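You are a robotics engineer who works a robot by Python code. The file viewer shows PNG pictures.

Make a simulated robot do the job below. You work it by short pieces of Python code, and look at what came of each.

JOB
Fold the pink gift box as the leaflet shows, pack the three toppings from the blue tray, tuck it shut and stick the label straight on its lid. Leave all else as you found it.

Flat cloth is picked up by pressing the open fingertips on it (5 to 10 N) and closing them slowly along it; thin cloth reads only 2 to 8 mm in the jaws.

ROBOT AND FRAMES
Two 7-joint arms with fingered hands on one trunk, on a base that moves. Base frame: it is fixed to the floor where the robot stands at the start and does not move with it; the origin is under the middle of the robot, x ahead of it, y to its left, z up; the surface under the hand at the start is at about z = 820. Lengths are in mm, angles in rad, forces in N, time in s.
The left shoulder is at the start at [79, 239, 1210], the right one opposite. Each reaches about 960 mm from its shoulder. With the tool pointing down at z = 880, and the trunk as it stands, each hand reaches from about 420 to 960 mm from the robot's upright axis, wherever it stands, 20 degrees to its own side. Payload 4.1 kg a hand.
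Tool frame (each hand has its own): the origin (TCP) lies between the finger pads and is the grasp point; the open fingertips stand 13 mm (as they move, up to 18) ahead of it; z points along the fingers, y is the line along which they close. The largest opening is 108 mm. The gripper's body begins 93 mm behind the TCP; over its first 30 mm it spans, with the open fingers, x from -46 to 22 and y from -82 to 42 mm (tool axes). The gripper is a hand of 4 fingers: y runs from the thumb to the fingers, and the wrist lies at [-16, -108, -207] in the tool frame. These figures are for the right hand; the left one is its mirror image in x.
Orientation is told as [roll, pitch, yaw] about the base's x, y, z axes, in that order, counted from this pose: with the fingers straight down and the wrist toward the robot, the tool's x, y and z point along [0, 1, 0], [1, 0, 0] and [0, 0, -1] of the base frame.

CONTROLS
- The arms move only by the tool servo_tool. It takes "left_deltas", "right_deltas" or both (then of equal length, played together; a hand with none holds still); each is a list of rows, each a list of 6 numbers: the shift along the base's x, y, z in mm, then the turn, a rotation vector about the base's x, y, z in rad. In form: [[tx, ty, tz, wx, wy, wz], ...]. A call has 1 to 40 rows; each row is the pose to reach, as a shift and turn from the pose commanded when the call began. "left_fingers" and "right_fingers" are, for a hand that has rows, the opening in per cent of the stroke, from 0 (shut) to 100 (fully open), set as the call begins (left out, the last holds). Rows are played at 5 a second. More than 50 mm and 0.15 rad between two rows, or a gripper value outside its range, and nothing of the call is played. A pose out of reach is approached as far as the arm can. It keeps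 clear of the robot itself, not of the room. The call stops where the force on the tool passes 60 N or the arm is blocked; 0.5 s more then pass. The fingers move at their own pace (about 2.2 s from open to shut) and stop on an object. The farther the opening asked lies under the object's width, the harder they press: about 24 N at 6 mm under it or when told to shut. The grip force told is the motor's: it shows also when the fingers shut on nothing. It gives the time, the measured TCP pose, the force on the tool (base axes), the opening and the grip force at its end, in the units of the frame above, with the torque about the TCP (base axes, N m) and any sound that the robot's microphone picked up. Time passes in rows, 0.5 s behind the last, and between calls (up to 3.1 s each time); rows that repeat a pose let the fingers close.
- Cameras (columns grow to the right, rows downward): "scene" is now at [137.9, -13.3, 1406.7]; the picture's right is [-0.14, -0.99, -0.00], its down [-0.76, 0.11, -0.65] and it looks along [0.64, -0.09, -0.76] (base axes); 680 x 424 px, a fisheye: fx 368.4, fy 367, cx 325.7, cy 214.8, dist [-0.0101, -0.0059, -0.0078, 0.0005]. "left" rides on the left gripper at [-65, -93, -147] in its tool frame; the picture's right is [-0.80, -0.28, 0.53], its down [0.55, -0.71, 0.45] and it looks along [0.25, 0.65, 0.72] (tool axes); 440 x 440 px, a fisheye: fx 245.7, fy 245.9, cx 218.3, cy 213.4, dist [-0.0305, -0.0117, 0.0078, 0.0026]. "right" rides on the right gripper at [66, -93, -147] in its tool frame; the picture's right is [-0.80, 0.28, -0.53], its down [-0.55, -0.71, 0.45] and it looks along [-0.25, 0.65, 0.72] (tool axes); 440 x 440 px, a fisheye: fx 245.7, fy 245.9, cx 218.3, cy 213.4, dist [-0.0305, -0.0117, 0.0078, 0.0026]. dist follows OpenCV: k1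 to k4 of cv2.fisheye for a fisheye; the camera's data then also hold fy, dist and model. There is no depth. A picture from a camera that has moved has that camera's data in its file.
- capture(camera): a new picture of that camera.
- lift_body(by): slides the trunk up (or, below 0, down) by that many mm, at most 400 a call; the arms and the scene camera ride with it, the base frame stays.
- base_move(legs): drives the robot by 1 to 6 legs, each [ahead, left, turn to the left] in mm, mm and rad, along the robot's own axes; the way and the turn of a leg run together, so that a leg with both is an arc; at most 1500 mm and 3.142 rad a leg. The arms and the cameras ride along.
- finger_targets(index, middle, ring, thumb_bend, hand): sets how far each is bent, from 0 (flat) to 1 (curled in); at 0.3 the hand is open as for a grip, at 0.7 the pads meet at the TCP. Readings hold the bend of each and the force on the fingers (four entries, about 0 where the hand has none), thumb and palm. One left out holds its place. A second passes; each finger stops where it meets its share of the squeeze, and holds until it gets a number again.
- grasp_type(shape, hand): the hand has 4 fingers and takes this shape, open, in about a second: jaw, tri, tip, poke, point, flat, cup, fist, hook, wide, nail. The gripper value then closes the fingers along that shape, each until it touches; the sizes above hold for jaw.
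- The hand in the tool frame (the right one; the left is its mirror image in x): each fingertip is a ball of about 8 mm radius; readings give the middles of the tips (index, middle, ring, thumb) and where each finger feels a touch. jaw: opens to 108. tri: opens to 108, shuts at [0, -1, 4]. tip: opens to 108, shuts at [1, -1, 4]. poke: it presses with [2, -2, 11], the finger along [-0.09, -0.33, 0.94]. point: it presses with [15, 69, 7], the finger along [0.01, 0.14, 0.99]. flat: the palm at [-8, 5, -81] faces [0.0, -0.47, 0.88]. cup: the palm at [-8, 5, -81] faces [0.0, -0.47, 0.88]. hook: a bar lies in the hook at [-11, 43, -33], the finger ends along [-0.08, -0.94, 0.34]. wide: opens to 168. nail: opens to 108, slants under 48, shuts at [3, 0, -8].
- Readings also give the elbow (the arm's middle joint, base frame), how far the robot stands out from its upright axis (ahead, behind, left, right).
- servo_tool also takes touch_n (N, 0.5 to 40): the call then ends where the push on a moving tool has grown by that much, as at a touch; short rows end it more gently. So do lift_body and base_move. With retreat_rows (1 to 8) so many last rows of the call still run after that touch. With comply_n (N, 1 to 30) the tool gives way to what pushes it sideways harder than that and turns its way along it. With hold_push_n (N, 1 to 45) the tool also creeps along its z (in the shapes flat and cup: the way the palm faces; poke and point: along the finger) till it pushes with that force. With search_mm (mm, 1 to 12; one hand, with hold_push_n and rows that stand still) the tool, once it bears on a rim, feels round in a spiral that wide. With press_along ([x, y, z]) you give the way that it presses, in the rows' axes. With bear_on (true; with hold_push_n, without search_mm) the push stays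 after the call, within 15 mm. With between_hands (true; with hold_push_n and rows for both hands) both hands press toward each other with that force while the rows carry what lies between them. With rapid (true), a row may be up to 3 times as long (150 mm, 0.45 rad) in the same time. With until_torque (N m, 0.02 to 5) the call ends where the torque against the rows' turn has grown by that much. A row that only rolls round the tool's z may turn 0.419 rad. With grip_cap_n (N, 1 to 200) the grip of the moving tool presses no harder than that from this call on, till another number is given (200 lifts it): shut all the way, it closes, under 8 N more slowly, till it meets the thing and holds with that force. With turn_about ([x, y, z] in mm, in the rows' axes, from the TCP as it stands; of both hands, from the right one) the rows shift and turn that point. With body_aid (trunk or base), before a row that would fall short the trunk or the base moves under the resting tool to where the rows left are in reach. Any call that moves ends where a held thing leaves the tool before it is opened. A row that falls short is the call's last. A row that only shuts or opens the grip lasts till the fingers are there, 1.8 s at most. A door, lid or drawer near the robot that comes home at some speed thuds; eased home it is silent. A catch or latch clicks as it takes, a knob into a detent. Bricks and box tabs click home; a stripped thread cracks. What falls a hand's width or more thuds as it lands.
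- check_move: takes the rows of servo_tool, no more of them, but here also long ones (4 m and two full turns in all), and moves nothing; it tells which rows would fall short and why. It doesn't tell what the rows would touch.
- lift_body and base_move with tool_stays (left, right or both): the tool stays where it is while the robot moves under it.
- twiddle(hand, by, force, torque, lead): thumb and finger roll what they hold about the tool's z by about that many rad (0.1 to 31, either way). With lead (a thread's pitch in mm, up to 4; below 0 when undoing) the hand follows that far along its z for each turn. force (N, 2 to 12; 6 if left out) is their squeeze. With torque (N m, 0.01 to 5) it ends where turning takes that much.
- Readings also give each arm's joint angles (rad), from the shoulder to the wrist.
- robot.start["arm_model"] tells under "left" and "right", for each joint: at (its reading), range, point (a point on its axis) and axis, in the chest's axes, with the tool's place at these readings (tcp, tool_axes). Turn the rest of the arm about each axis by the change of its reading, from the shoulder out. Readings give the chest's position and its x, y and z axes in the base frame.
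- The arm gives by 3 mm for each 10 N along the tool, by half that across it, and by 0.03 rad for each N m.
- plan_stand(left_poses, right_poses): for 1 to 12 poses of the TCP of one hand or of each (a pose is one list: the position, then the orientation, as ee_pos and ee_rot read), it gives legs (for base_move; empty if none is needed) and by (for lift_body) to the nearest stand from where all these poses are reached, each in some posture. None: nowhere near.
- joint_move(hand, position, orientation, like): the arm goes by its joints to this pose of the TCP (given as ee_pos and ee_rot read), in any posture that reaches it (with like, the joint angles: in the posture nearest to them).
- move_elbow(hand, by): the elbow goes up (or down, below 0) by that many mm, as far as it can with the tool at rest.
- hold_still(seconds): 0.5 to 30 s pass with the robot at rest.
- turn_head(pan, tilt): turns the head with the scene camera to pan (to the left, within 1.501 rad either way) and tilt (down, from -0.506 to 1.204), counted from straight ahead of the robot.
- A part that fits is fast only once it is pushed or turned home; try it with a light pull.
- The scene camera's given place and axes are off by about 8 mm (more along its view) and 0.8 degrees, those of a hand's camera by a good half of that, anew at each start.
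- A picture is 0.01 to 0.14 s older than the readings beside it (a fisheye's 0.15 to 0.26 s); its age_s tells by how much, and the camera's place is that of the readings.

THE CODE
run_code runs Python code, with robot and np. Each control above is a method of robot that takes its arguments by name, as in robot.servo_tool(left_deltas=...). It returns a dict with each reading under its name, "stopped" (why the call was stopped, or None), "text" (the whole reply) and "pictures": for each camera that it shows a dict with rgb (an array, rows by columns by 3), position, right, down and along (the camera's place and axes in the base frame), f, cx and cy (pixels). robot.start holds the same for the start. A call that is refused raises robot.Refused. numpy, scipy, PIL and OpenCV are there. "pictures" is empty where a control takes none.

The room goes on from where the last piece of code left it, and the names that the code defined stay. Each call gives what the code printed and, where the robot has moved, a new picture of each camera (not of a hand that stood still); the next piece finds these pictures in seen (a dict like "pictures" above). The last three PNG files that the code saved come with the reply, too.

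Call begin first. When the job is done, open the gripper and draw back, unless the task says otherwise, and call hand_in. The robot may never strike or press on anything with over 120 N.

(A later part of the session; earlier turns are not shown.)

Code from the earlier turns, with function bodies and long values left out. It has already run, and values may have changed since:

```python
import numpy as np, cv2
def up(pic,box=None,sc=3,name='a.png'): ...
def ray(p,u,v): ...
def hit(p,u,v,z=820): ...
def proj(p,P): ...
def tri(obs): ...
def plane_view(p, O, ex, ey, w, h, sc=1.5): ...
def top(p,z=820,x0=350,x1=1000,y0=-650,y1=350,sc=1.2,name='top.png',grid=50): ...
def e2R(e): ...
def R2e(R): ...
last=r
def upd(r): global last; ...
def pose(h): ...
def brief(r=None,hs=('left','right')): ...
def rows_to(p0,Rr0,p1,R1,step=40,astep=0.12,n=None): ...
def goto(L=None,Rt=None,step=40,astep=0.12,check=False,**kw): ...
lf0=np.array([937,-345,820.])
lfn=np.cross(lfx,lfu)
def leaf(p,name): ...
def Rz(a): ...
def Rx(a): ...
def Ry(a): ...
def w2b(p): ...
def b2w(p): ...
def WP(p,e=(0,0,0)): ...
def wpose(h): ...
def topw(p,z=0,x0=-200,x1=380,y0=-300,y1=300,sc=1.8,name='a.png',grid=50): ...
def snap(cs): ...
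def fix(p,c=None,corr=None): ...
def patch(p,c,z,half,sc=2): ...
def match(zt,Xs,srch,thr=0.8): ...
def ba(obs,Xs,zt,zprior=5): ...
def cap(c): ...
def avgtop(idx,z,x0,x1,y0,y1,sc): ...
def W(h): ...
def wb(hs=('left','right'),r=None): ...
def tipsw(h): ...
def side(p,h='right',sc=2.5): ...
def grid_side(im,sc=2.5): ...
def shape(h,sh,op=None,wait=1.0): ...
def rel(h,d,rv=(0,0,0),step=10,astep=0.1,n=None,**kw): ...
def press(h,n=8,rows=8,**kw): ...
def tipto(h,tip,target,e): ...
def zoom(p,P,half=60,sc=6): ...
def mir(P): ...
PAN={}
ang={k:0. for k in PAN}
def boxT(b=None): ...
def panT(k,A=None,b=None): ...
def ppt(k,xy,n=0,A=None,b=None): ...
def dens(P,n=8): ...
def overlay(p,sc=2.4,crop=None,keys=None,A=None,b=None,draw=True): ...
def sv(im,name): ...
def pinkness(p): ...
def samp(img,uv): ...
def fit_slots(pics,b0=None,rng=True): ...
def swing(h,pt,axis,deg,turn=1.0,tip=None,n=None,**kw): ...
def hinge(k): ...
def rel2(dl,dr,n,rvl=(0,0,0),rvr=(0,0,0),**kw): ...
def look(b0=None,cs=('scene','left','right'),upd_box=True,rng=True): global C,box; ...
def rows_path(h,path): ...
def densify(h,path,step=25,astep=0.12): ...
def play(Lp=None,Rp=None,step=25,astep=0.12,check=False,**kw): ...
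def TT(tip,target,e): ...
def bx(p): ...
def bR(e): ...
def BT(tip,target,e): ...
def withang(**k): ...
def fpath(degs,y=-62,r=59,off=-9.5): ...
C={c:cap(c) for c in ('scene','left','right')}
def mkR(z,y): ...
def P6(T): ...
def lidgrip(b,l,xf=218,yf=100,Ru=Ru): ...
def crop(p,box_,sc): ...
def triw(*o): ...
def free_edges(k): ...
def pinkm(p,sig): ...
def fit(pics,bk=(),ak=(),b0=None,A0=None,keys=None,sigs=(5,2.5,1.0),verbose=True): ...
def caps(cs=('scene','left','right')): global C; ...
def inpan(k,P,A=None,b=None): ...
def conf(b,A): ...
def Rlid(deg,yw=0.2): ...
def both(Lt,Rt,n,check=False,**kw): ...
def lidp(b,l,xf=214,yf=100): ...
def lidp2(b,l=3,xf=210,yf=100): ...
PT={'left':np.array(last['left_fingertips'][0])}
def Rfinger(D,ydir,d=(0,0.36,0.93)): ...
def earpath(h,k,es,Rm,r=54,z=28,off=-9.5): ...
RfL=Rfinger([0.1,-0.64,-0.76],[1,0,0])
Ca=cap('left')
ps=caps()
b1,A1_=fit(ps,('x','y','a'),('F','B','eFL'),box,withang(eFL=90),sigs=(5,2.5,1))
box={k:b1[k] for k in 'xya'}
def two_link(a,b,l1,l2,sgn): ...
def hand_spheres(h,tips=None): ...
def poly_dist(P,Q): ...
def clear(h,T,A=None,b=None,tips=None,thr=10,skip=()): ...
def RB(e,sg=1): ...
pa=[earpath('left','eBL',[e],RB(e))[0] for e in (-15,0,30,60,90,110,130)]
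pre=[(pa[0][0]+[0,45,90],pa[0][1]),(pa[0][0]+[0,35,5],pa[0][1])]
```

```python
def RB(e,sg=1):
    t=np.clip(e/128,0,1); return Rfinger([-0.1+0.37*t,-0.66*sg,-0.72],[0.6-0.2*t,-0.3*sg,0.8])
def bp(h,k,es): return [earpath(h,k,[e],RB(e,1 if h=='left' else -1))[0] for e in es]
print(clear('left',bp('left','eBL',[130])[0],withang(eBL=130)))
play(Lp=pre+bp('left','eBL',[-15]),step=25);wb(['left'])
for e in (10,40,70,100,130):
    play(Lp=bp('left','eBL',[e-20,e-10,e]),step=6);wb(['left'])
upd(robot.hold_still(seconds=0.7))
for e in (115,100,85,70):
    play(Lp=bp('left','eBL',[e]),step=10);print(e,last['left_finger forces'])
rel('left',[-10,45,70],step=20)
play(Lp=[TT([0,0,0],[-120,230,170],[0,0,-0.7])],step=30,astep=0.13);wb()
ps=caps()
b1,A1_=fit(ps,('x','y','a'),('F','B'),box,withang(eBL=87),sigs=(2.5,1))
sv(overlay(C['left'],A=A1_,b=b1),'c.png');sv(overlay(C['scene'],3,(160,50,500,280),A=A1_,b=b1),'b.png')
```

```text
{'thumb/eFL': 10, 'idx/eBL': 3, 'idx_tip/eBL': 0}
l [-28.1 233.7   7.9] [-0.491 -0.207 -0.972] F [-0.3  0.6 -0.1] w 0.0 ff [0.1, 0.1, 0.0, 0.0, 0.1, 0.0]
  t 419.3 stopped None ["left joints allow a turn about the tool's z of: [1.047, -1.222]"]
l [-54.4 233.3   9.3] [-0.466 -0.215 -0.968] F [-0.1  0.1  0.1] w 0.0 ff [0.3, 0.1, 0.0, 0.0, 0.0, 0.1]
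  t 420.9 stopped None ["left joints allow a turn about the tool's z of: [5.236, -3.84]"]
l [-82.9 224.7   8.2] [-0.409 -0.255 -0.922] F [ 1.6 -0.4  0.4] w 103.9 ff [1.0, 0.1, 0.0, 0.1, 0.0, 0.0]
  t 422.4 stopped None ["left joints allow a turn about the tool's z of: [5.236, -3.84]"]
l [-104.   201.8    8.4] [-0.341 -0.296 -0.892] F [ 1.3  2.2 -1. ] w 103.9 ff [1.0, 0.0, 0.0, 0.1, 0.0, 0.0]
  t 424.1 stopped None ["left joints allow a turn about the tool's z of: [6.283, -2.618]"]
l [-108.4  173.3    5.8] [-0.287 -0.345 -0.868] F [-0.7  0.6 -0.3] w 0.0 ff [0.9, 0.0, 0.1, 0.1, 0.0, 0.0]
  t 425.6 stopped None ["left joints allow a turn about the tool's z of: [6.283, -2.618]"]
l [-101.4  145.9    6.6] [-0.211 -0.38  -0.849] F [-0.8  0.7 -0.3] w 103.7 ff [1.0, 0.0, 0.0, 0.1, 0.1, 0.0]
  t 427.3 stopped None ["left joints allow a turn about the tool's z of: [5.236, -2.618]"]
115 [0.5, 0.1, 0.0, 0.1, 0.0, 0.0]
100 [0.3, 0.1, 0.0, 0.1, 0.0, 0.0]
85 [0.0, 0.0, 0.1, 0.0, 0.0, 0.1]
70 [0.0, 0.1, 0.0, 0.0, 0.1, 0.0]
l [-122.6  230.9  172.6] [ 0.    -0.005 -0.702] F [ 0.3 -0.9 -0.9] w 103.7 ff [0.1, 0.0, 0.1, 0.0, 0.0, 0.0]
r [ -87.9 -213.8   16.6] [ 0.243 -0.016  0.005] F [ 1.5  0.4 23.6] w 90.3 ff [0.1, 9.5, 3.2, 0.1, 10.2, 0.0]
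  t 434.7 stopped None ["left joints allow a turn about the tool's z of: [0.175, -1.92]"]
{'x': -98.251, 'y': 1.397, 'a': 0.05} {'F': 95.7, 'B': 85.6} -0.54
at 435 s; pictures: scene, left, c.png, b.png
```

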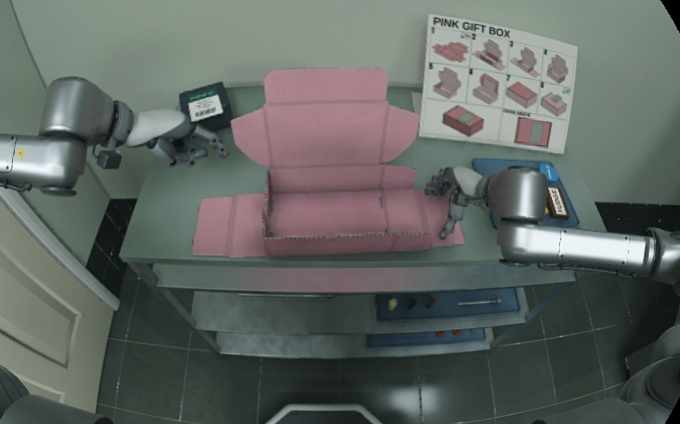

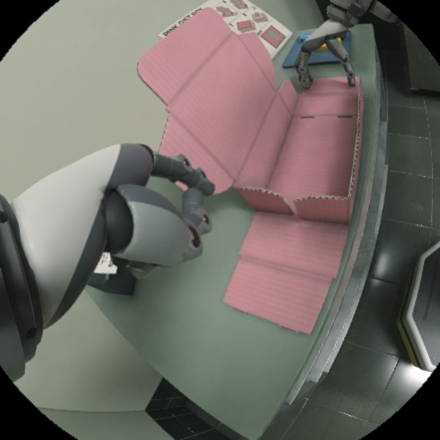

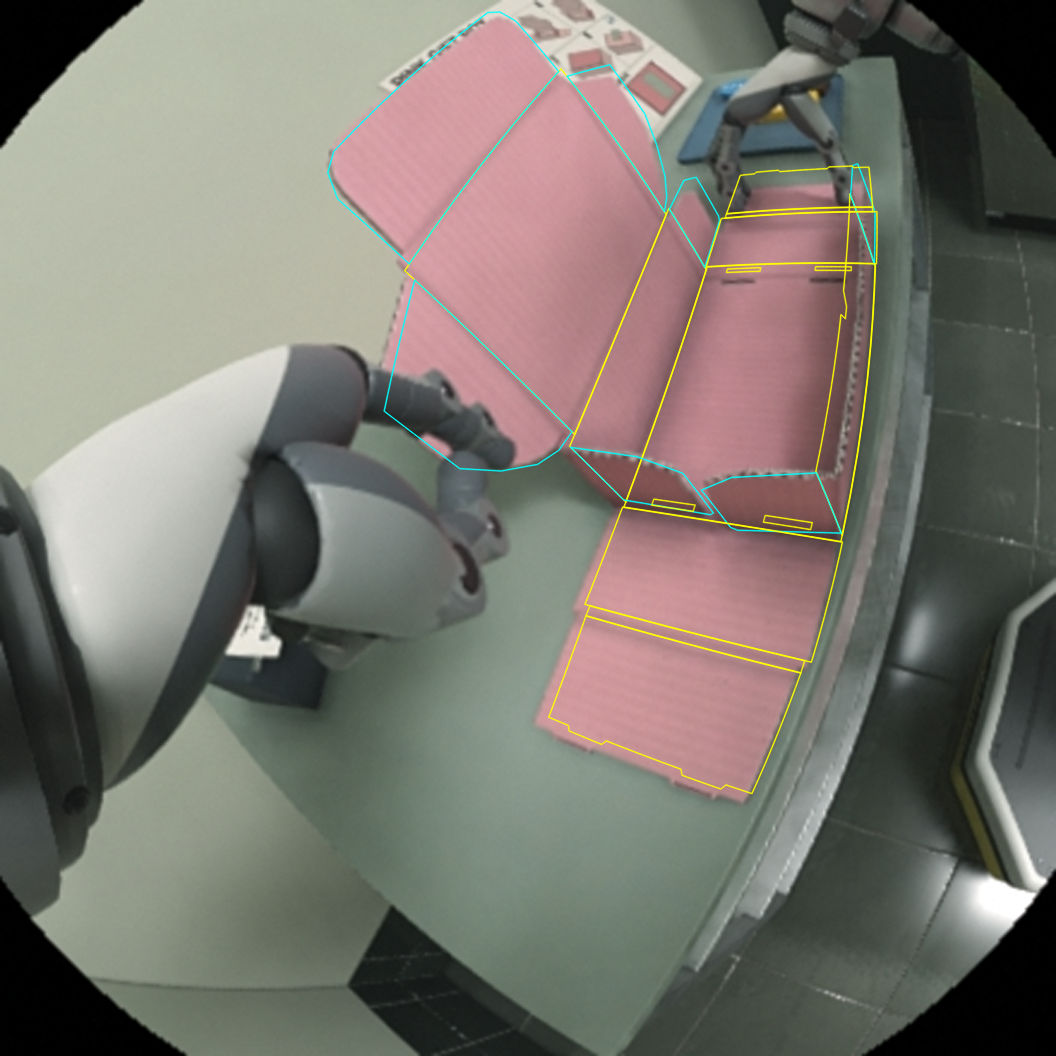

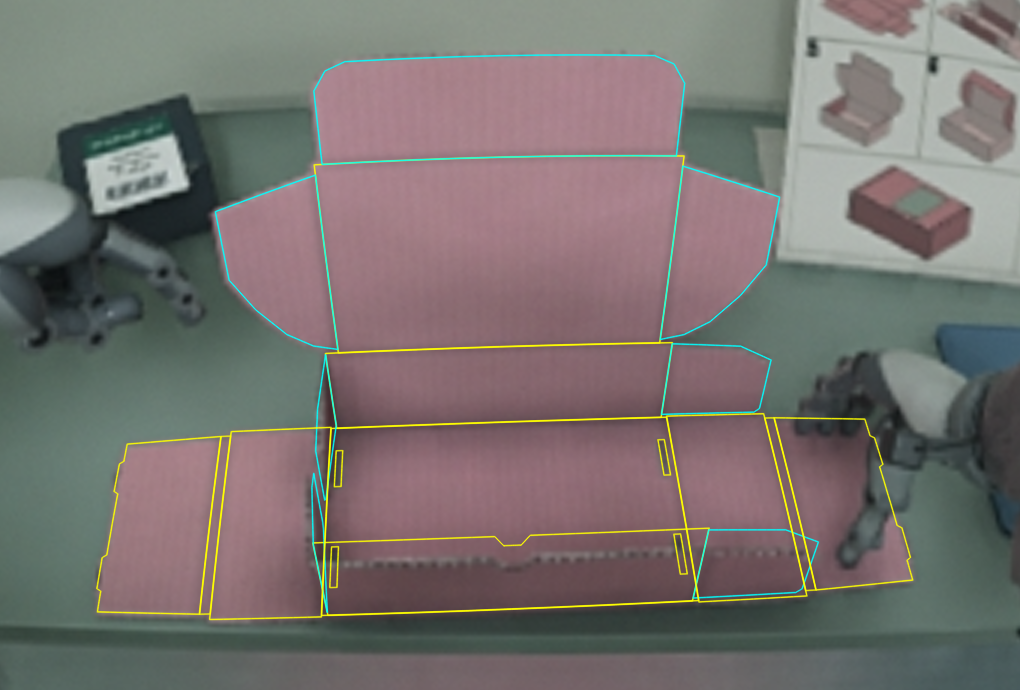

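```python
ang.update(F=85,B=86,eFL=85,eBL=86); box=dict(x=-98,y=2.3,a=0.047)
def caps(cs=('scene','left','right')):
    global C
    upd(robot.hold_still(seconds=0.5))
    C={c:cap(c) for c in cs}; return list(C.values())
shape('left','jaw',85)
RfLh=e2R([-0.2,0,0])
pa=[BT([0,0,0],[0,218,120],RfLh),BT([0,0,0],[0,218,45],RfLh)]
print(play(Lp=pa,check=True),clear('left',BT([0,0,0],[0,218,17],RfLh)))
play(Lp=pa,step=30); rel('left',[0,0,-22],step=6)
press('left',22,rows=10,press_along=[0,0,-1]);wb()
rel('right',[0,-10,100],step=25)
play(Rp=[TT([0,0,0],[-130,-230,150],[0,0,0.5])],step=30)
shape('right','point',wait=2);PT['right']=np.array(last['right_fingertips'][0]);print(last['right_fingertips'])
ps=caps()
b1,A1_=fit(ps,('x','y','a'),('F','B'),box,sigs=(2.5,1));print([fit_slots([p],box,False) for p in ps])
RfR=Rfinger([0.1,0.64,-0.76],[1,0,0])
for e in (-18,0,60,90,130): print(e,clear('right',earpath('right','eFR',[e],RfR)[0],withang(eFR=max(e,0))))
pa=earpath('right','eFR',[-18,0,30,60,90,130],RfR)
pre=[(pa[0][0]+[-5,-15,90],pa[0][1]),pa[0]]
print(play(Rp=pre+pa,check=True,step=45,astep=0.15))
```

```text
every row is in reach {'idx_tip/PL': 9, 'idx_tip/IL': 3, 'mid/IL': 8, 'mid_tip/IL': 0, 'ring/IL': 8, 'ring_tip/IL': 0, 'thumb/IL': 9, 'thumb_tip/IL': 2, 'idx_tip/table': 6, 'mid_tip/table': 2, 'ring_tip/table': 3, 'thumb_tip/table': 5}
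l [-106.5  218.6   15.8] [-0.194 -0.026  0.048] F [-2.7  2.2 22.6] w 92.3 ff [0.1, 14.3, 0.0, 0.0, 8.2, 0.0]
r [ -87.2 -214.    16.6] [ 0.243 -0.016  0.005] F [ 2.   0.1 22.7] w 90.4 ff [0.1, 9.5, 2.4, 0.0, 10.8, 0.0]
  t 445.7 stopped None ["left joints allow a turn about the tool's z of: [6.283, -1.571]"]
[[15.1, 66.8, -0.6], [-10.5, -7.3, -60.8], [-26.9, -10.2, -67.0], [10.8, 34.1, -28.9]]
{'x': -99.341, 'y': 1.358, 'a': 0.048} {'F': 83.9, 'B': 85.3} -0.783
[({'x': np.float64(-96.9), 'y': np.float64(2.2), 'a': np.float64(0.0566)}, np.float64(-0.091)), ({'x': np.float64(-95.8), 'y': np.float64(5.6), 'a': np.float64(0.0256)}, np.float64(-0.028)), ({'x': np.float64(-97.1), 'y': np.float64(2.0), 'a': np.float64(0.045)}, np.float64(-0.085))]
-18 {'idx/eFR': 4}
0 {'idx/eFR': -8, 'idx_tip/eFR': 0}
60 {'idx/eFR': 3, 'idx_tip/eFR': 0}
90 {'idx/eFR': 5, 'idx_tip/eFR': 0}
130 {'thumb/F': -2, 'idx/eFR': 6, 'idx_tip/eFR': 0, 'thumb/eFR': -2, 'thumb_tip/eFR': 7}
every row is in reach
at 453 s; pictures: scene, right, left
```

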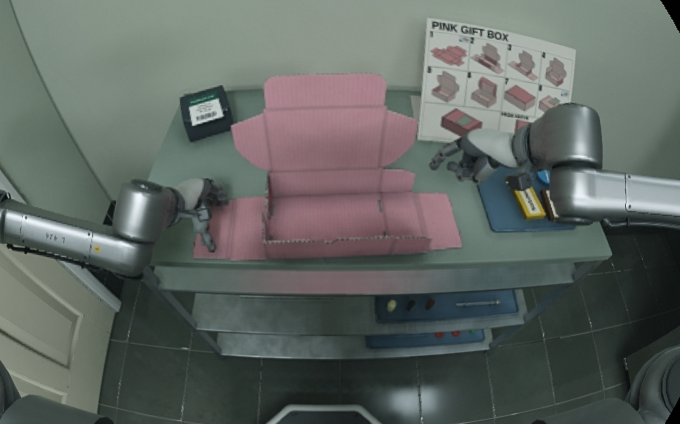

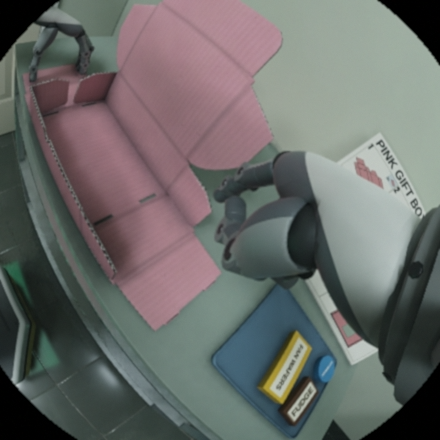

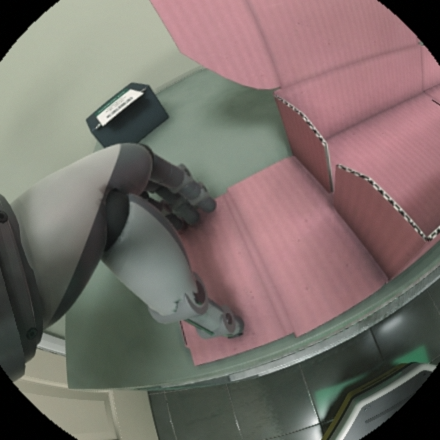

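```python
def RF(e,sg=-1):
    t=np.clip(e/128,0,1); return Rfinger([0.2-0.25*t,-0.64*sg,-0.76],[1,-0.25*sg*t,0.4*t])
def fp(h,k,es): return [earpath(h,k,[e],RF(e,1 if h=='left' else -1))[0] for e in es]
for e in (-18,0,60,90,130): print(e,clear('right',fp('right','eFR',[e])[0],withang(eFR=max(e,0))))
pa=fp('right','eFR',[-18,0,30,60,90,130]); pre=[(pa[0][0]+[-5,-15,90],pa[0][1]),pa[0]]
t=play(Rp=pre+pa,check=True,step=45,astep=0.15);print(t)
if 'every row' in t:
    play(Rp=pre,step=25);wb(['right'])
    for e in (10,40,70,100,130):
        play(Rp=fp('right','eFR',[e-20,e-10,e]),step=6);wb(['right'])
    upd(robot.hold_still(seconds=0.7))
    for e in (115,100,85,70):
        play(Rp=fp('right','eFR',[e]),step=10);print(e,last['right_finger forces'])
    rel('right',[0,-45,70],step=20)
    ang['eFR']=86
    pa=bp('right','eBR',(-15,0,30,60,90,110,130))
    pre=[(pa[0][0]+[0,-45,90],pa[0][1]),(pa[0][0]+[0,-35,5],pa[0][1])]
    print(play(Rp=pre+pa,check=True,step=45,astep=0.15))
    for T in pre+pa[:1]:
        S_,N_=hand_spheres('right');P_=T[0]+S_[:,:3]@T[1].T
        print(clear('right',T),'leaflet',((w2b(P_)-lf0)@lfn-S_[:,3]).min())
```

```text
-18 {'idx/eFR': 8}
0 {'idx/eFR': -6, 'idx_tip/eFR': 0}
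60 {'idx/eFR': 3, 'idx_tip/eFR': 0}
90 {'idx/eFR': 5, 'idx_tip/eFR': 0}
130 {'idx/eFR': 6, 'idx_tip/eFR': 0}
every row is in reach
r [-257.2 -185.6   24.6] [0.709 0.132 0.163] F [-0.3  0.   0.1] w 0.0 ff [0.0, 0.1, 0.0, 0.1, 0.0, 0.0]
  t 455.6 stopped None ["right joints allow a turn about the tool's z of: [1.745, -6.283]"]
r [-230.7 -194.    27.1] [0.702 0.126 0.197] F [-1.2  0.5 -0.3] w 103.6 ff [0.6, 0.1, 0.1, 0.0, 0.1, 0.0]
  t 457.3 stopped None ["right joints allow a turn about the tool's z of: [3.142, -6.109]"]
r [-201.4 -191.9   30.3] [0.679 0.101 0.305] F [-1.4 -0.2  0.3] w 0.0 ff [1.2, 0.0, 0.0, 0.1, 0.0, 0.0]
  t 459.2 stopped None ["right joints allow a turn about the tool's z of: [3.142, -6.109]"]
r [-179.  -178.4   29.7] [0.667 0.091 0.419] F [-0.7 -0.8 -0.1] w 103.7 ff [1.0, 0.0, 0.0, 0.1, 0.0, 0.0]
  t 460.9 stopped None ["right joints allow a turn about the tool's z of: [3.142, -5.934]"]
r [-166.7 -155.7   30. ] [0.646 0.07  0.532] F [-0.8 -0.6 -0.3] w 0.0 ff [0.6, 0.0, 0.0, 0.0, 0.0, 0.0]
  t 462.7 stopped None ["right joints allow a turn about the tool's z of: [3.316, -5.934]"]
r [-169.4 -134.1   26.8] [0.652 0.063 0.637] F [ 0.8 -1.4  0.2] w 0.0 ff [0.8, 0.0, 0.0, 0.1, 0.0, 0.0]
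  t 464.4 stopped None ["right joints allow a turn about the tool's z of: [3.316, -5.934]"]
115 [0.4, 0.1, 0.0, 0.0, 0.1, 0.2]
100 [0.3, 0.0, 0.1, 0.1, 0.1, 0.0]
85 [0.0, 0.0, 0.1, 0.1, 0.0, 0.0]
70 [0.0, 0.0, 0.0, 0.0, 0.1, 0.1]
every row is in reach
{} leaflet 138.0915513700466
{} leaflet 97.27612920373416
{} leaflet 96.58124914223912
at 470 s; pictures: scene, right
```

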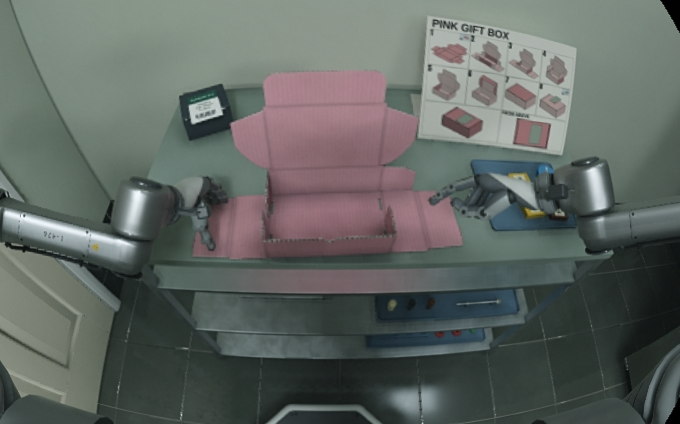

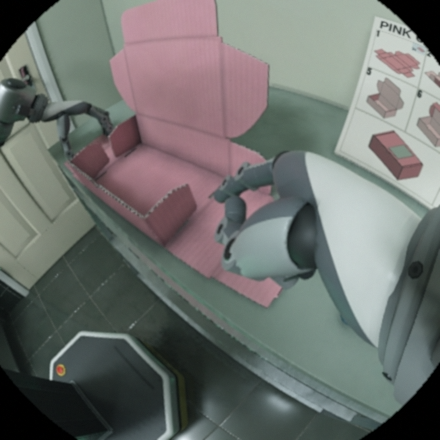

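```python
def lowover(h,T,ymax=-310):
    S_,N_=hand_spheres(h);P_=T[0]+S_[:,:3]@T[1].T; m=P_[:,1]-S_[:,3]<ymax
    return round(float((P_[m,2]-S_[m,3]).min()),1) if m.any() else None
lo=[lowover('right',T) for T in pre+pa];print(lo)
if min(x for x in lo if x is not None)>45:
    play(Rp=pre+pa[:1],step=25);wb(['right'])
    for e in (10,40,70,100,130):
        play(Rp=bp('right','eBR',[e-20,e-10,e]),step=6);wb(['right'])
    upd(robot.hold_still(seconds=0.7))
    for e in (115,100,85,70):
        play(Rp=bp('right','eBR',[e]),step=10);print(e,last['right_finger forces'])
    rel('right',[-10,-45,70],step=20)
    play(Rp=[TT([0,0,0],[-130,-230,170],[0,0,0.7])],step=30,astep=0.13)
    ang['eBR']=87
    ps=caps()
    b1,A1_=fit(ps,('x','y','a'),('B',),box,sigs=(2.5,1))
    sv(overlay(C['right'],A=A1_,b=b1),'c.png');sv(overlay(C['scene'],3,(160,50,500,280),A=A1_,b=b1),'b.png')
```

```text
[130.4, 57.5, 80.5, 81.5, 78.3, 85.5, 84.0, 81.9, 96.4]
r [  -8.8 -218.     5.7] [ 0.494 -0.201  1.07 ] F [ 0.7 -0.3  0.1] w 0.0 ff [0.0, 0.0, 0.1, 0.1, 0.0, 0.0]
  t 472.9 stopped None ["right joints allow a turn about the tool's z of: [1.222, -0.698]"]
r [ -33.6 -223.3    9.2] [ 0.463 -0.218  1.051] F [ 1.   0.6 -0.1] w 0.0 ff [0.6, 0.0, 0.1, 0.0, 0.0, 0.0]
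  t 474.4 stopped None ["right joints allow a turn about the tool's z of: [4.014, -1.047]"]
r [ -61.2 -215.8    8.4] [ 0.411 -0.255  1.01 ] F [ 1.2 -0.9 -1.2] w 103.6 ff [1.3, 0.0, 0.0, 0.0, 0.0, 0.0]
  t 476.1 stopped None ["right joints allow a turn about the tool's z of: [4.014, -5.061]"]
r [ -88.2 -196.9    7.8] [ 0.34  -0.296  0.985] F [ 0.2 -0.1 -0.6] w 103.6 ff [1.0, 0.0, 0.0, 0.0, 0.0, 0.1]
  t 477.7 stopped None ["right joints allow a turn about the tool's z of: [3.84, -6.283]"]
r [ -93.7 -166.9    5.1] [ 0.28  -0.346  0.963] F [-0.2 -1.4  0.2] w 0.0 ff [0.7, 0.1, 0.0, 0.0, 0.1, 0.0]
  t 479.2 stopped None ["right joints allow a turn about the tool's z of: [2.793, -6.283]"]
r [ -89.4 -138.9    4.9] [ 0.223 -0.381  0.943] F [-0.2 -1.3  0.5] w 103.8 ff [1.1, 0.0, 0.1, 0.1, 0.1, 0.0]
  t 480.9 stopped None ["right joints allow a turn about the tool's z of: [2.793, -6.283]"]
115 [0.4, 0.0, 0.2, 0.0, 0.0, 0.0]
100 [0.3, 0.0, 0.0, 0.0, 0.1, 0.0]
85 [0.1, 0.1, 0.0, 0.0, 0.0, 0.0]
70 [0.0, 0.0, 0.0, 0.0, 0.0, 0.0]
{'x': -99.913, 'y': 1.677, 'a': 0.046} {'B': 80.3} -0.711
at 490 s; pictures: scene, right, c.png, b.png
```

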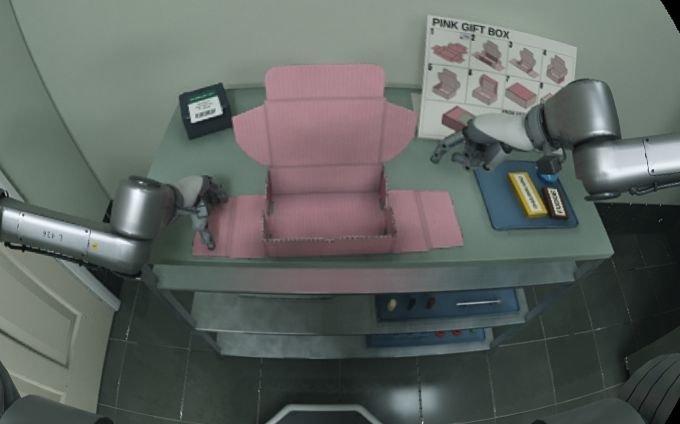

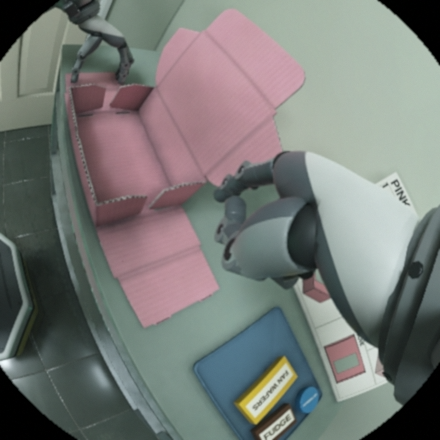

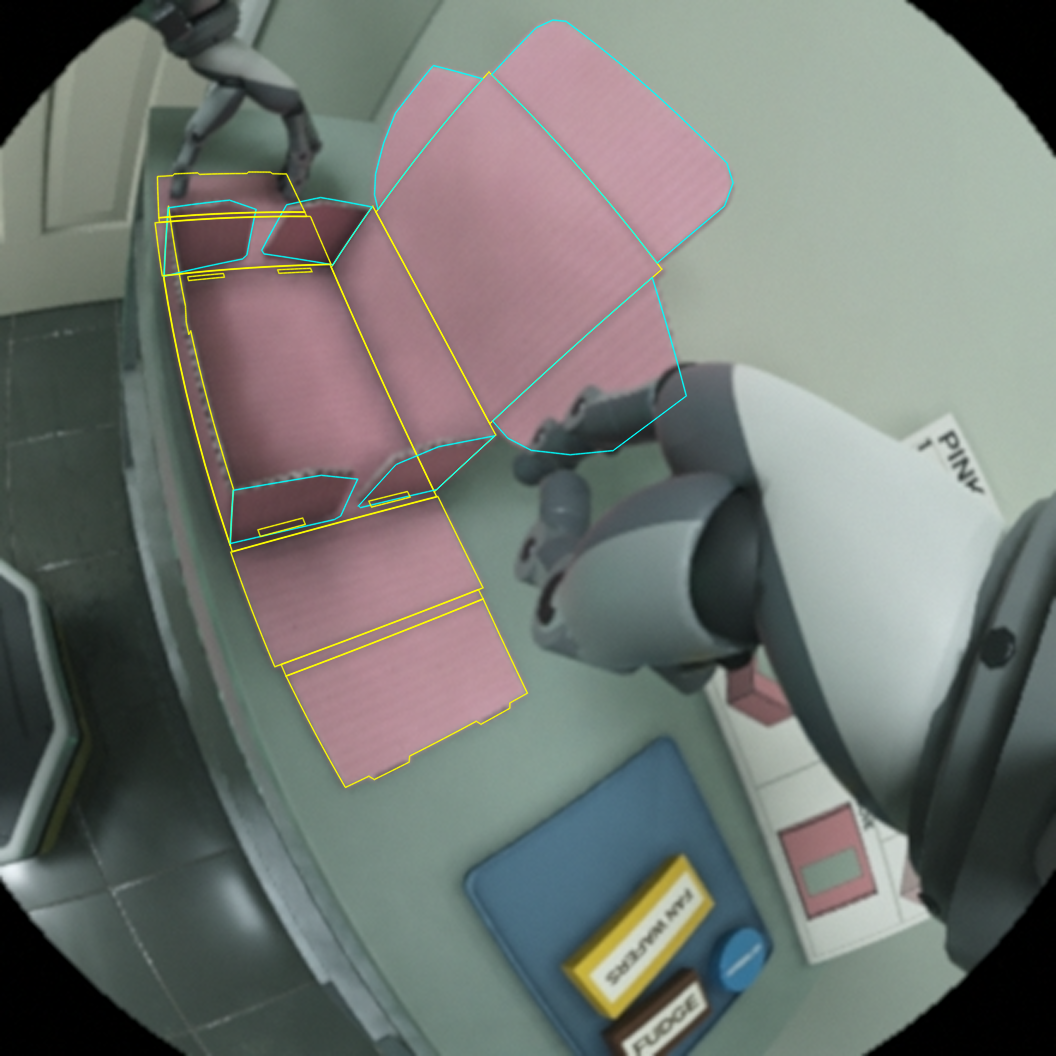

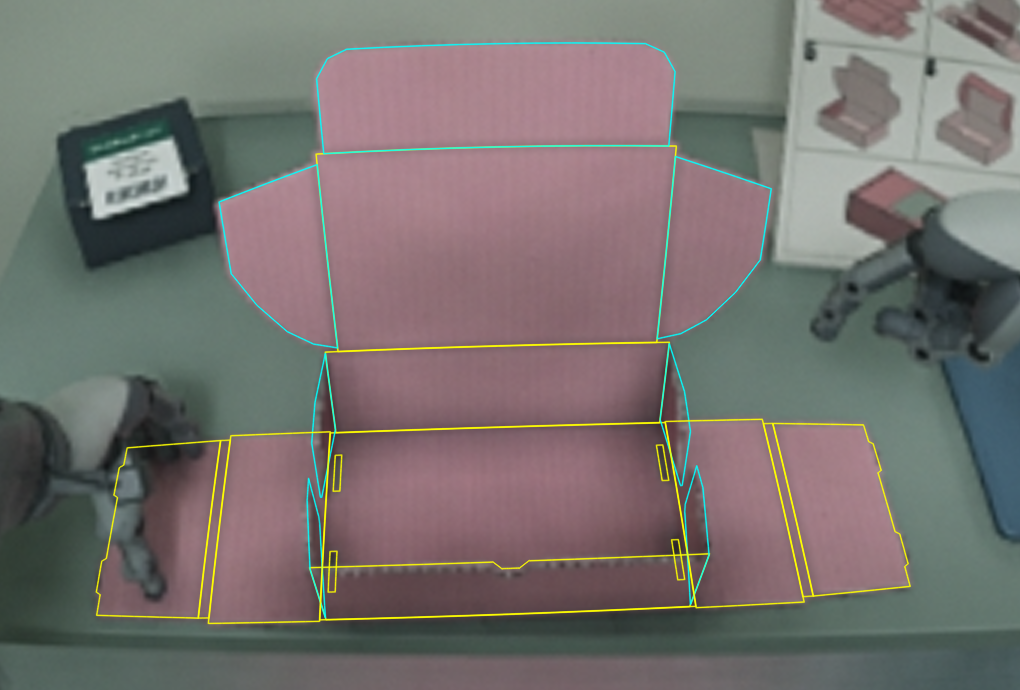

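```python
box=dict(x=-99,y=2,a=0.046); ang.update(F=83,B=80)
rel('left',[0,10,100],step=25)
play(Lp=[TT([0,0,0],[-150,240,150],[0,0,-0.5])],step=30)
Rv=Rfinger([0.15,0.25,-1],[0.6,0.8,0])
pa=[BT(PT['right'],[-30,-16,130],Rv),BT(PT['right'],[-45,-16,30],Rv)]
print(play(Rp=pa,check=True)); print([clear('right',T) for T in pa],clear('right',BT(PT['right'],[-68,-16,30],Rv)))
```

```text
every row is in reach
[{}, {'thumb/F': -4}] {'idx/F': 2, 'idx_tip/F': 1, 'mid/F': -9, 'ring/F': 1, 'thumb/F': -7, 'thumb_tip/F': -9}
at 493 s; pictures: scene, left
```

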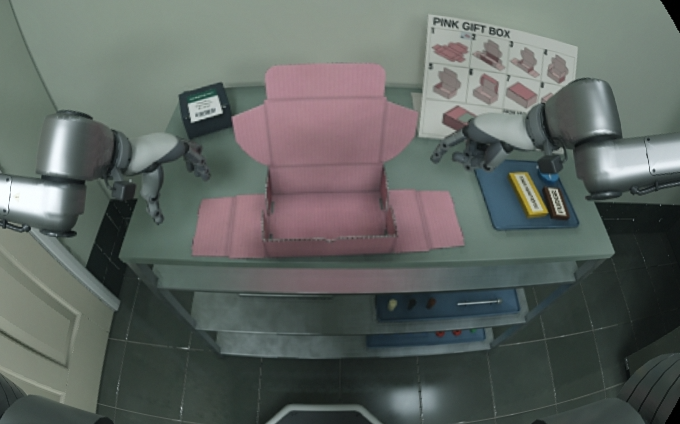

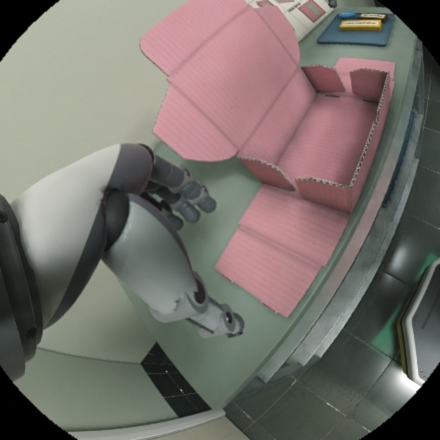

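```python
upd(robot.base_move(legs=[[-90,0,0]]));print(b2w([*last['robot x, y, heading'][:2],820]))
upd(robot.grasp_type(shape='nail',hand='left'));shape('right','jaw',50)
fm=np.array(last['right_fingertips'][1]);print(fm)
pa=[TT(fm,[-150,-18,140],[0,0,0]),TT(fm,[-155,-18,30],[0,0,0])]
print(play(Rp=pa,check=True),[clear('right',T) for T in pa])
play(Rp=pa[:1],step=30,left_fingers=None) if False else play(Rp=pa[:1],step=30)
play(Rp=pa[1:],step=20)
play(Rp=[TT(fm,[-219,-18,30],[0,0,0])],step=5);wb(['right'])
rel('right',[10,0,0]);rel('right',[0,0,90],step=25)
play(Rp=[TT([0,0,0],[-170,-190,170],[0,0,0.7])],step=30)
ps=caps()
b1,A1_=fit(ps,('x','y','a'),('B','F'),dict(x=-152,y=2,a=0),sigs=(5,2.5,1))
sv(overlay(C['right'],A=A1_,b=b1),'c.png')
```

```text
[-738.72540205    9.55989539    0.        ]
[-10.4  33.7   3.8]
every row is in reach [{}, {}]
r [-252.8   -7.3   35. ] [0.007 0.    0.001] F [0.7 0.2 0.6] w 54.1 ff [0.1, 0.1, 0.1, 0.0, 0.0, 0.0]
  t 508.0 stopped None ["right joints allow a turn about the tool's z of: [0.873, -6.283]"]
{'x': -150.823, 'y': 0.268, 'a': 0.004} {'B': 80.7, 'F': 79.9} -0.932
at 513 s; pictures: scene, right, left, c.png
```

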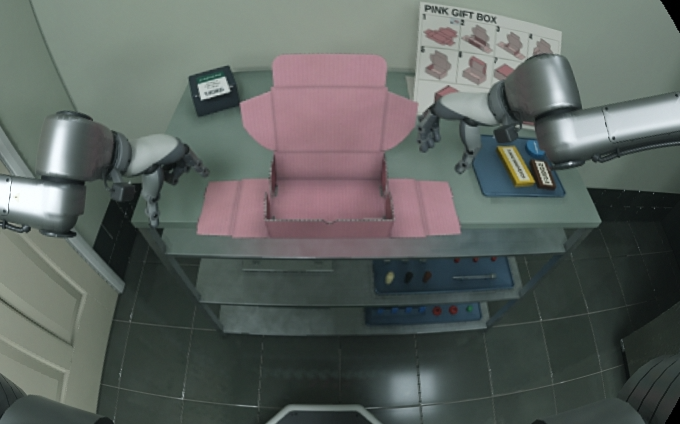

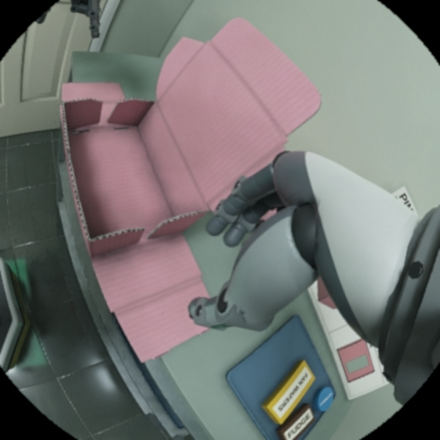

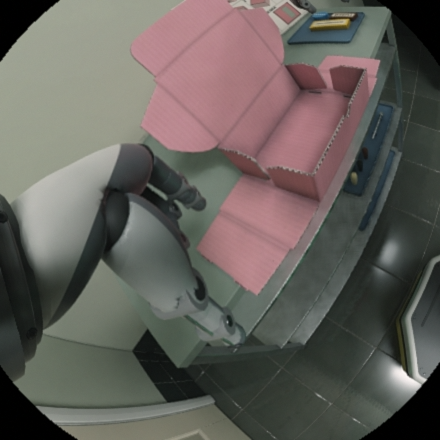

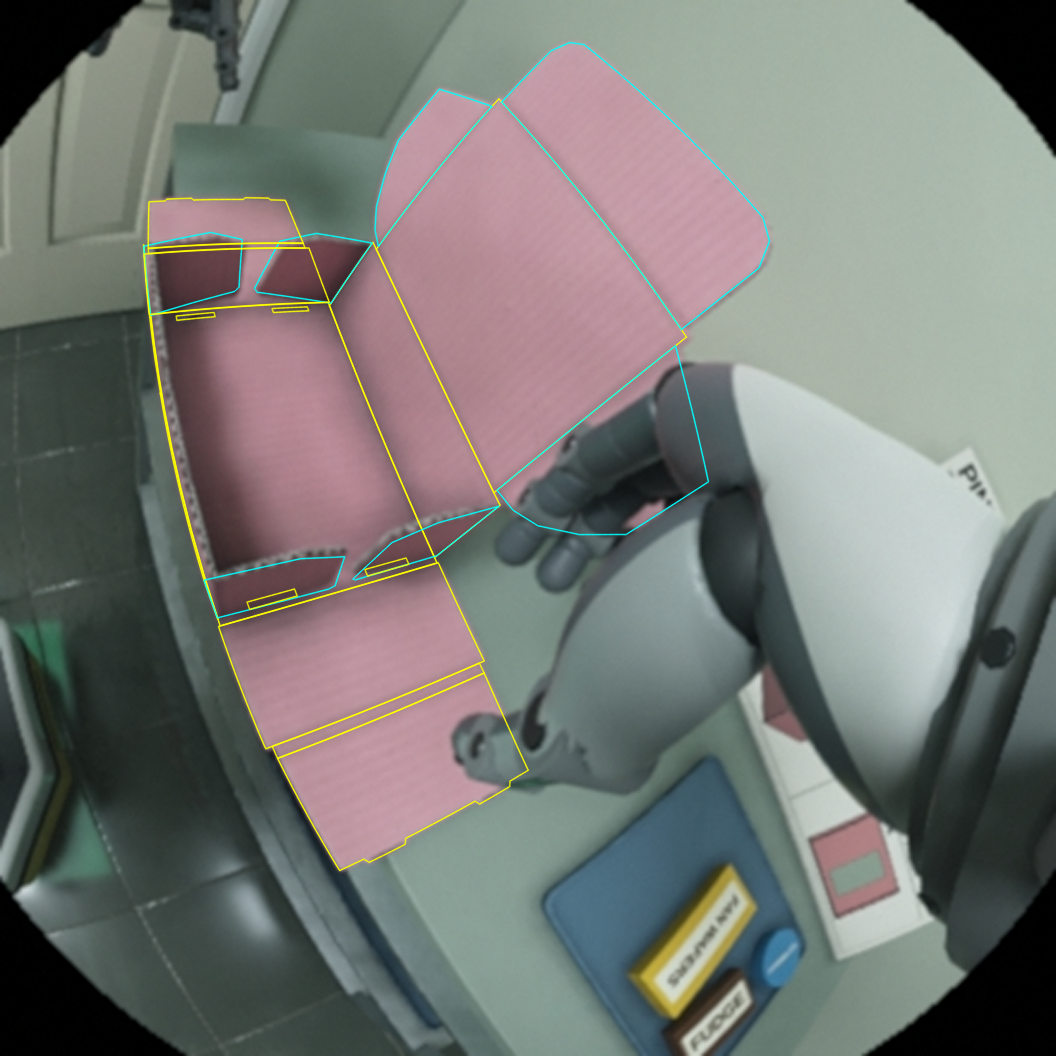

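```python
box=dict(x=-150.5,y=0.5,a=0.004); ang.update(F=81,B=80.5)
upd(robot.servo_tool(left_deltas=[[0]*6]*8,left_fingers=44,right_deltas=[[0]*6]*8,right_fingers=90))
thL=np.array(last['left_fingertips'][3]);print(last['left_fingertips'])
RhR=e2R([0,-0.015,1.45])
pa=[BT([0,0,0],[0,-15,150],RhR),BT([0,0,0],[0,-15,40],RhR)]
print(play(Rp=pa,check=True),clear('right',BT([0,0,0],[0,-15,15],RhR),thr=15))
def hookp(h,th,degs,r=131,x=-57):
    sd='L' if h=='left' else 'R'; sg=1 if h=='left' else -1
    return [TT(th,ppt('I'+sd,[x,sg*(117+r)],-9.5,withang(**{'S'+sd:d})),bR([-sg*np.radians(max(d,0))*0.15,-0.6,0.1*sg])) for d in degs]
hp_=hookp('left',thL,[-2,0,20,45,70,90]); pre=[(hp_[0][0]+[-35,0,80],hp_[0][1]),(hp_[0][0]+[-35,0,0],hp_[0][1])]
print(play(Lp=pre+hp_,check=True,step=45))
for d,T in zip([0,0,0,0,20,45,70,90],pre+hp_): print(d,clear('left',T,withang(SL=d)))
```

```text
[[0.3, 32.0, -8.5], [10.3, -3.7, -51.2], [27.1, -7.5, -58.8], [2.2, -31.9, -9.3]]
every row is in reach {'idx/base': 8, 'idx_tip/base': 0, 'mid/base': 9, 'mid_tip/base': 1, 'ring/base': 12, 'ring_tip/base': 4, 'thumb/base': 8, 'thumb_tip/base': 0, 'idx/table': 11, 'idx_tip/table': 3, 'mid/table': 12, 'mid_tip/table': 4, 'ring/table': 15, 'ring_tip/table': 7, 'thumb/table': 10, 'thumb_tip/table': 3}
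every row is in reach
0 {}
0 {}
0 {'thumb/IL': -2, 'thumb_tip/IL': 5, 'thumb_tip/table': 7}
0 {'thumb/IL': -6, 'thumb_tip/IL': 0, 'thumb_tip/table': 7}
20 {'thumb/IL': -6, 'thumb_tip/IL': 0}
45 {'idx_tip/IL': 8, 'mid/IL': 7, 'thumb/IL': -5, 'thumb_tip/IL': 0}
70 {'idx_tip/IL': 9, 'thumb/IL': -2, 'thumb_tip/IL': 0}
90 {'thumb/IL': 0, 'thumb_tip/IL': 0}
at 516 s; pictures: scene, right, left
```

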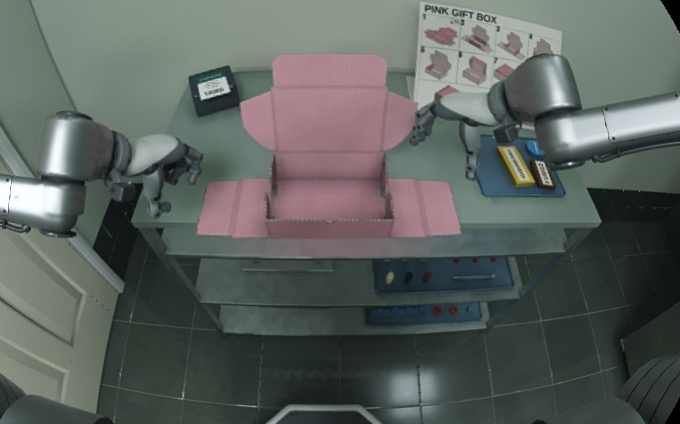

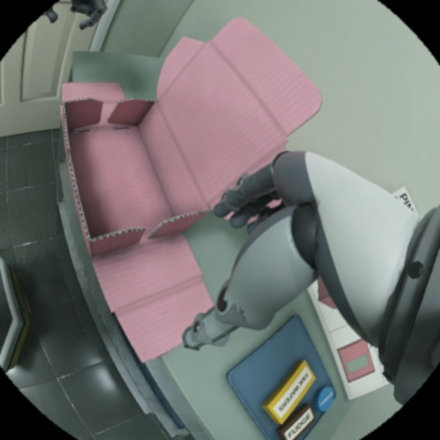

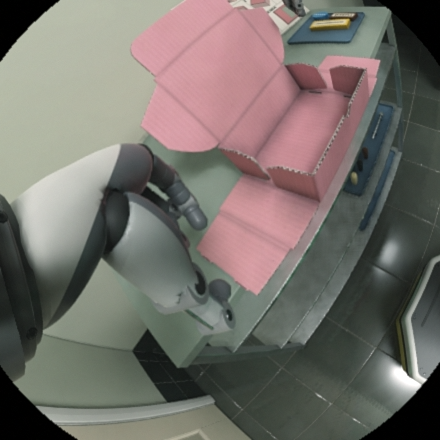

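```python
play(Rp=pa,step=30); rel('right',[0,0,-22],step=6); press('right',18,rows=10);wb(['right'])
play(Lp=pre,step=30); play(Lp=hp_[:1],step=6,touch_n=5);wb(['left'])
for d in (8,20,40,60):
    play(Lp=hookp('left',thL,[d-8,d] if d>8 else [d]),step=8);wb(['left'])
ps=caps()
b1,A1_=fit(ps,('x','y','a'),('SL','PL'),box,withang(SL=58),sigs=(5,2.5,1))
sv(overlay(C['left'],A=A1_,b=b1),'c.png')
```

```text
r [-148.9  -11.2   14.7] [-0.007 -0.023  1.459] F [-3.6 -0.4 18.7] w 98.0 ff [0.1, 10.3, 0.0, 0.0, 8.9, 0.0]
  t 522.7 stopped None ["right joints allow a turn about the tool's z of: [2.967, -6.283]"]
l [-177.3  249.4   -3.2] [-0.    -0.598  0.104] F [-0.3  0.8  0.4] w 48.3 ff [0.1, 0.1, 0.1, 0.0, 0.0, 0.0]
  t 527.9 stopped None ["left joints allow a turn about the tool's z of: [5.934, -2.094]"]
l [-176.9  250.1   21.7] [-0.02  -0.605  0.1  ] F [-0.7  0.3 -0.8] w 48.3 ff [0.0, 0.0, 0.0, 0.1, 0.5, 0.0]
  t 528.8 stopped None ["left joints allow a turn about the tool's z of: [5.934, -1.92]"]
l [-175.8  243.5   49. ] [-0.056 -0.601  0.105] F [-0.8  1.2 -0.6] w 48.3 ff [0.0, 0.0, 0.0, 0.0, 0.7, 0.0]
  t 530.5 stopped None ["left joints allow a turn about the tool's z of: [5.934, -1.92]"]
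l [-177.8  224.5   88.5] [-0.097 -0.599  0.103] F [ 0.4  0.6 -1.6] w 48.4 ff [0.0, 0.0, 0.0, 0.0, 1.0, 0.1]
  t 532.3 stopped None ["left joints allow a turn about the tool's z of: [6.109, -0.873]"]
l [-177.8  190.9  119.7] [-0.155 -0.597  0.101] F [ 0.4  1.7 -0.8] w 48.0 ff [0.0, 0.0, 0.0, 0.1, 0.9, 0.0]
  t 534.0 stopped None ["left joints allow a turn about the tool's z of: [6.109, -0.698]"]
{'x': -150.207, 'y': -1.41, 'a': 0.007} {'SL': 54.4, 'PL': 11.8} -0.583
at 535 s; pictures: scene, right, left, c.png
```

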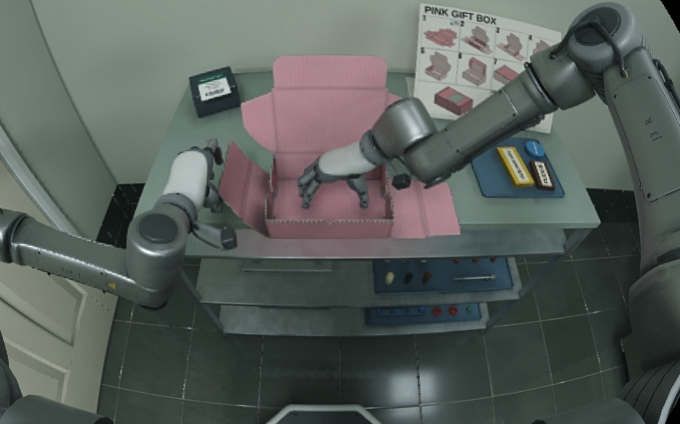

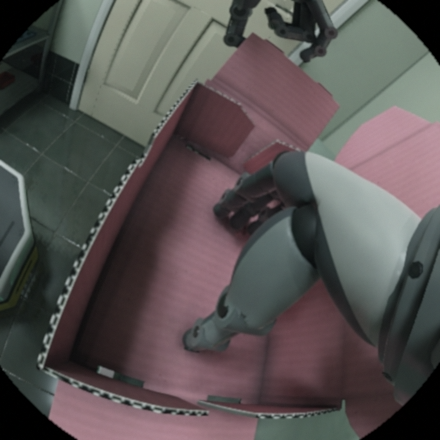

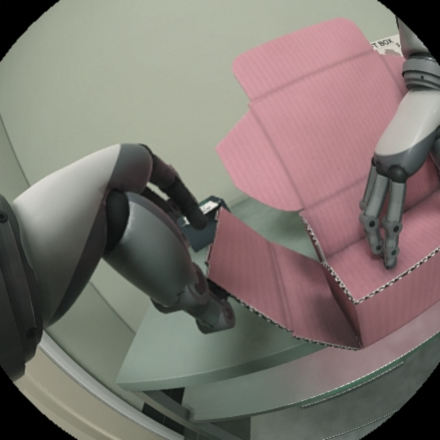

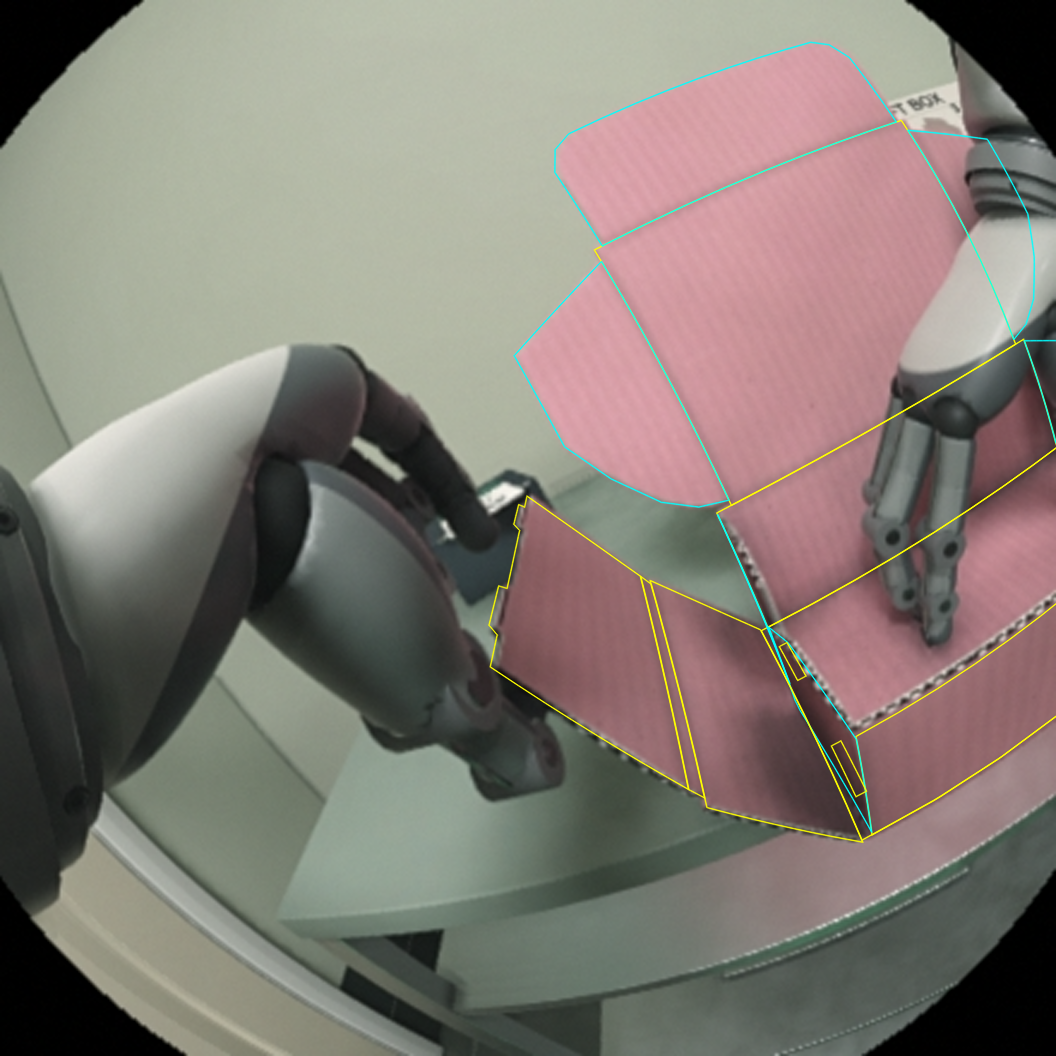

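```python
for d in (75,88,98):
    play(Lp=hookp('left',thL,[d-6,d]),step=8);wb(['left'])
ps=caps()
b1,A1_=fit(ps,('x','y','a'),('SL','PL'),box,withang(SL=89,PL=14),sigs=(5,2.5,1))
sv(overlay(C['left'],A=A1_,b=b1),'a.png')
play(Lp=hookp('left',thL,[88,78,68,58,48]),step=10)
rel('left',[-30,20,0],step=15)
play(Lp=[TT([0,0,0],[-200,240,220],[0,0,-0.6])],step=30)
ps=caps()
b1,A1_=fit(ps,('x','y','a'),('SL','PL'),box,withang(SL=55,PL=3),sigs=(5,2.5,1))
sv(overlay(C['left'],A=A1_,b=b1),'c.png')
```

```text
l [-176.5  158.1  136.5] [-0.198 -0.598  0.106] F [-0.2  0.4 -1. ] w 48.1 ff [0.1, 0.0, 0.0, 0.0, 0.7, 0.1]
  t 536.1 stopped None ["left joints allow a turn about the tool's z of: [6.109, -0.698]"]
l [-175.8  130.9  144. ] [-0.237 -0.604  0.109] F [-0.4  0.3 -0.1] w 47.7 ff [0.0, 0.0, 0.0, 0.1, 0.8, 0.0]
  t 537.3 stopped None ["left joints allow a turn about the tool's z of: [6.283, -0.698]"]
l [-177.   108.   142.2] [-0.256 -0.603  0.099] F [ 1.2  0.9 -0.2] w 47.7 ff [0.0, 0.0, 0.0, 0.0, 1.2, 0.0]
  t 539.1 stopped None ["left joints allow a turn about the tool's z of: [6.283, -1.222]"]
{'x': -149.913, 'y': 0.421, 'a': 0.005} {'SL': 91.3, 'PL': 16.6} -0.445
{'x': -149.606, 'y': 0.586, 'a': 0.004} {'SL': 60.2, 'PL': 2.1} -0.663
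at 547 s; pictures: scene, left, a.png, c.png
```

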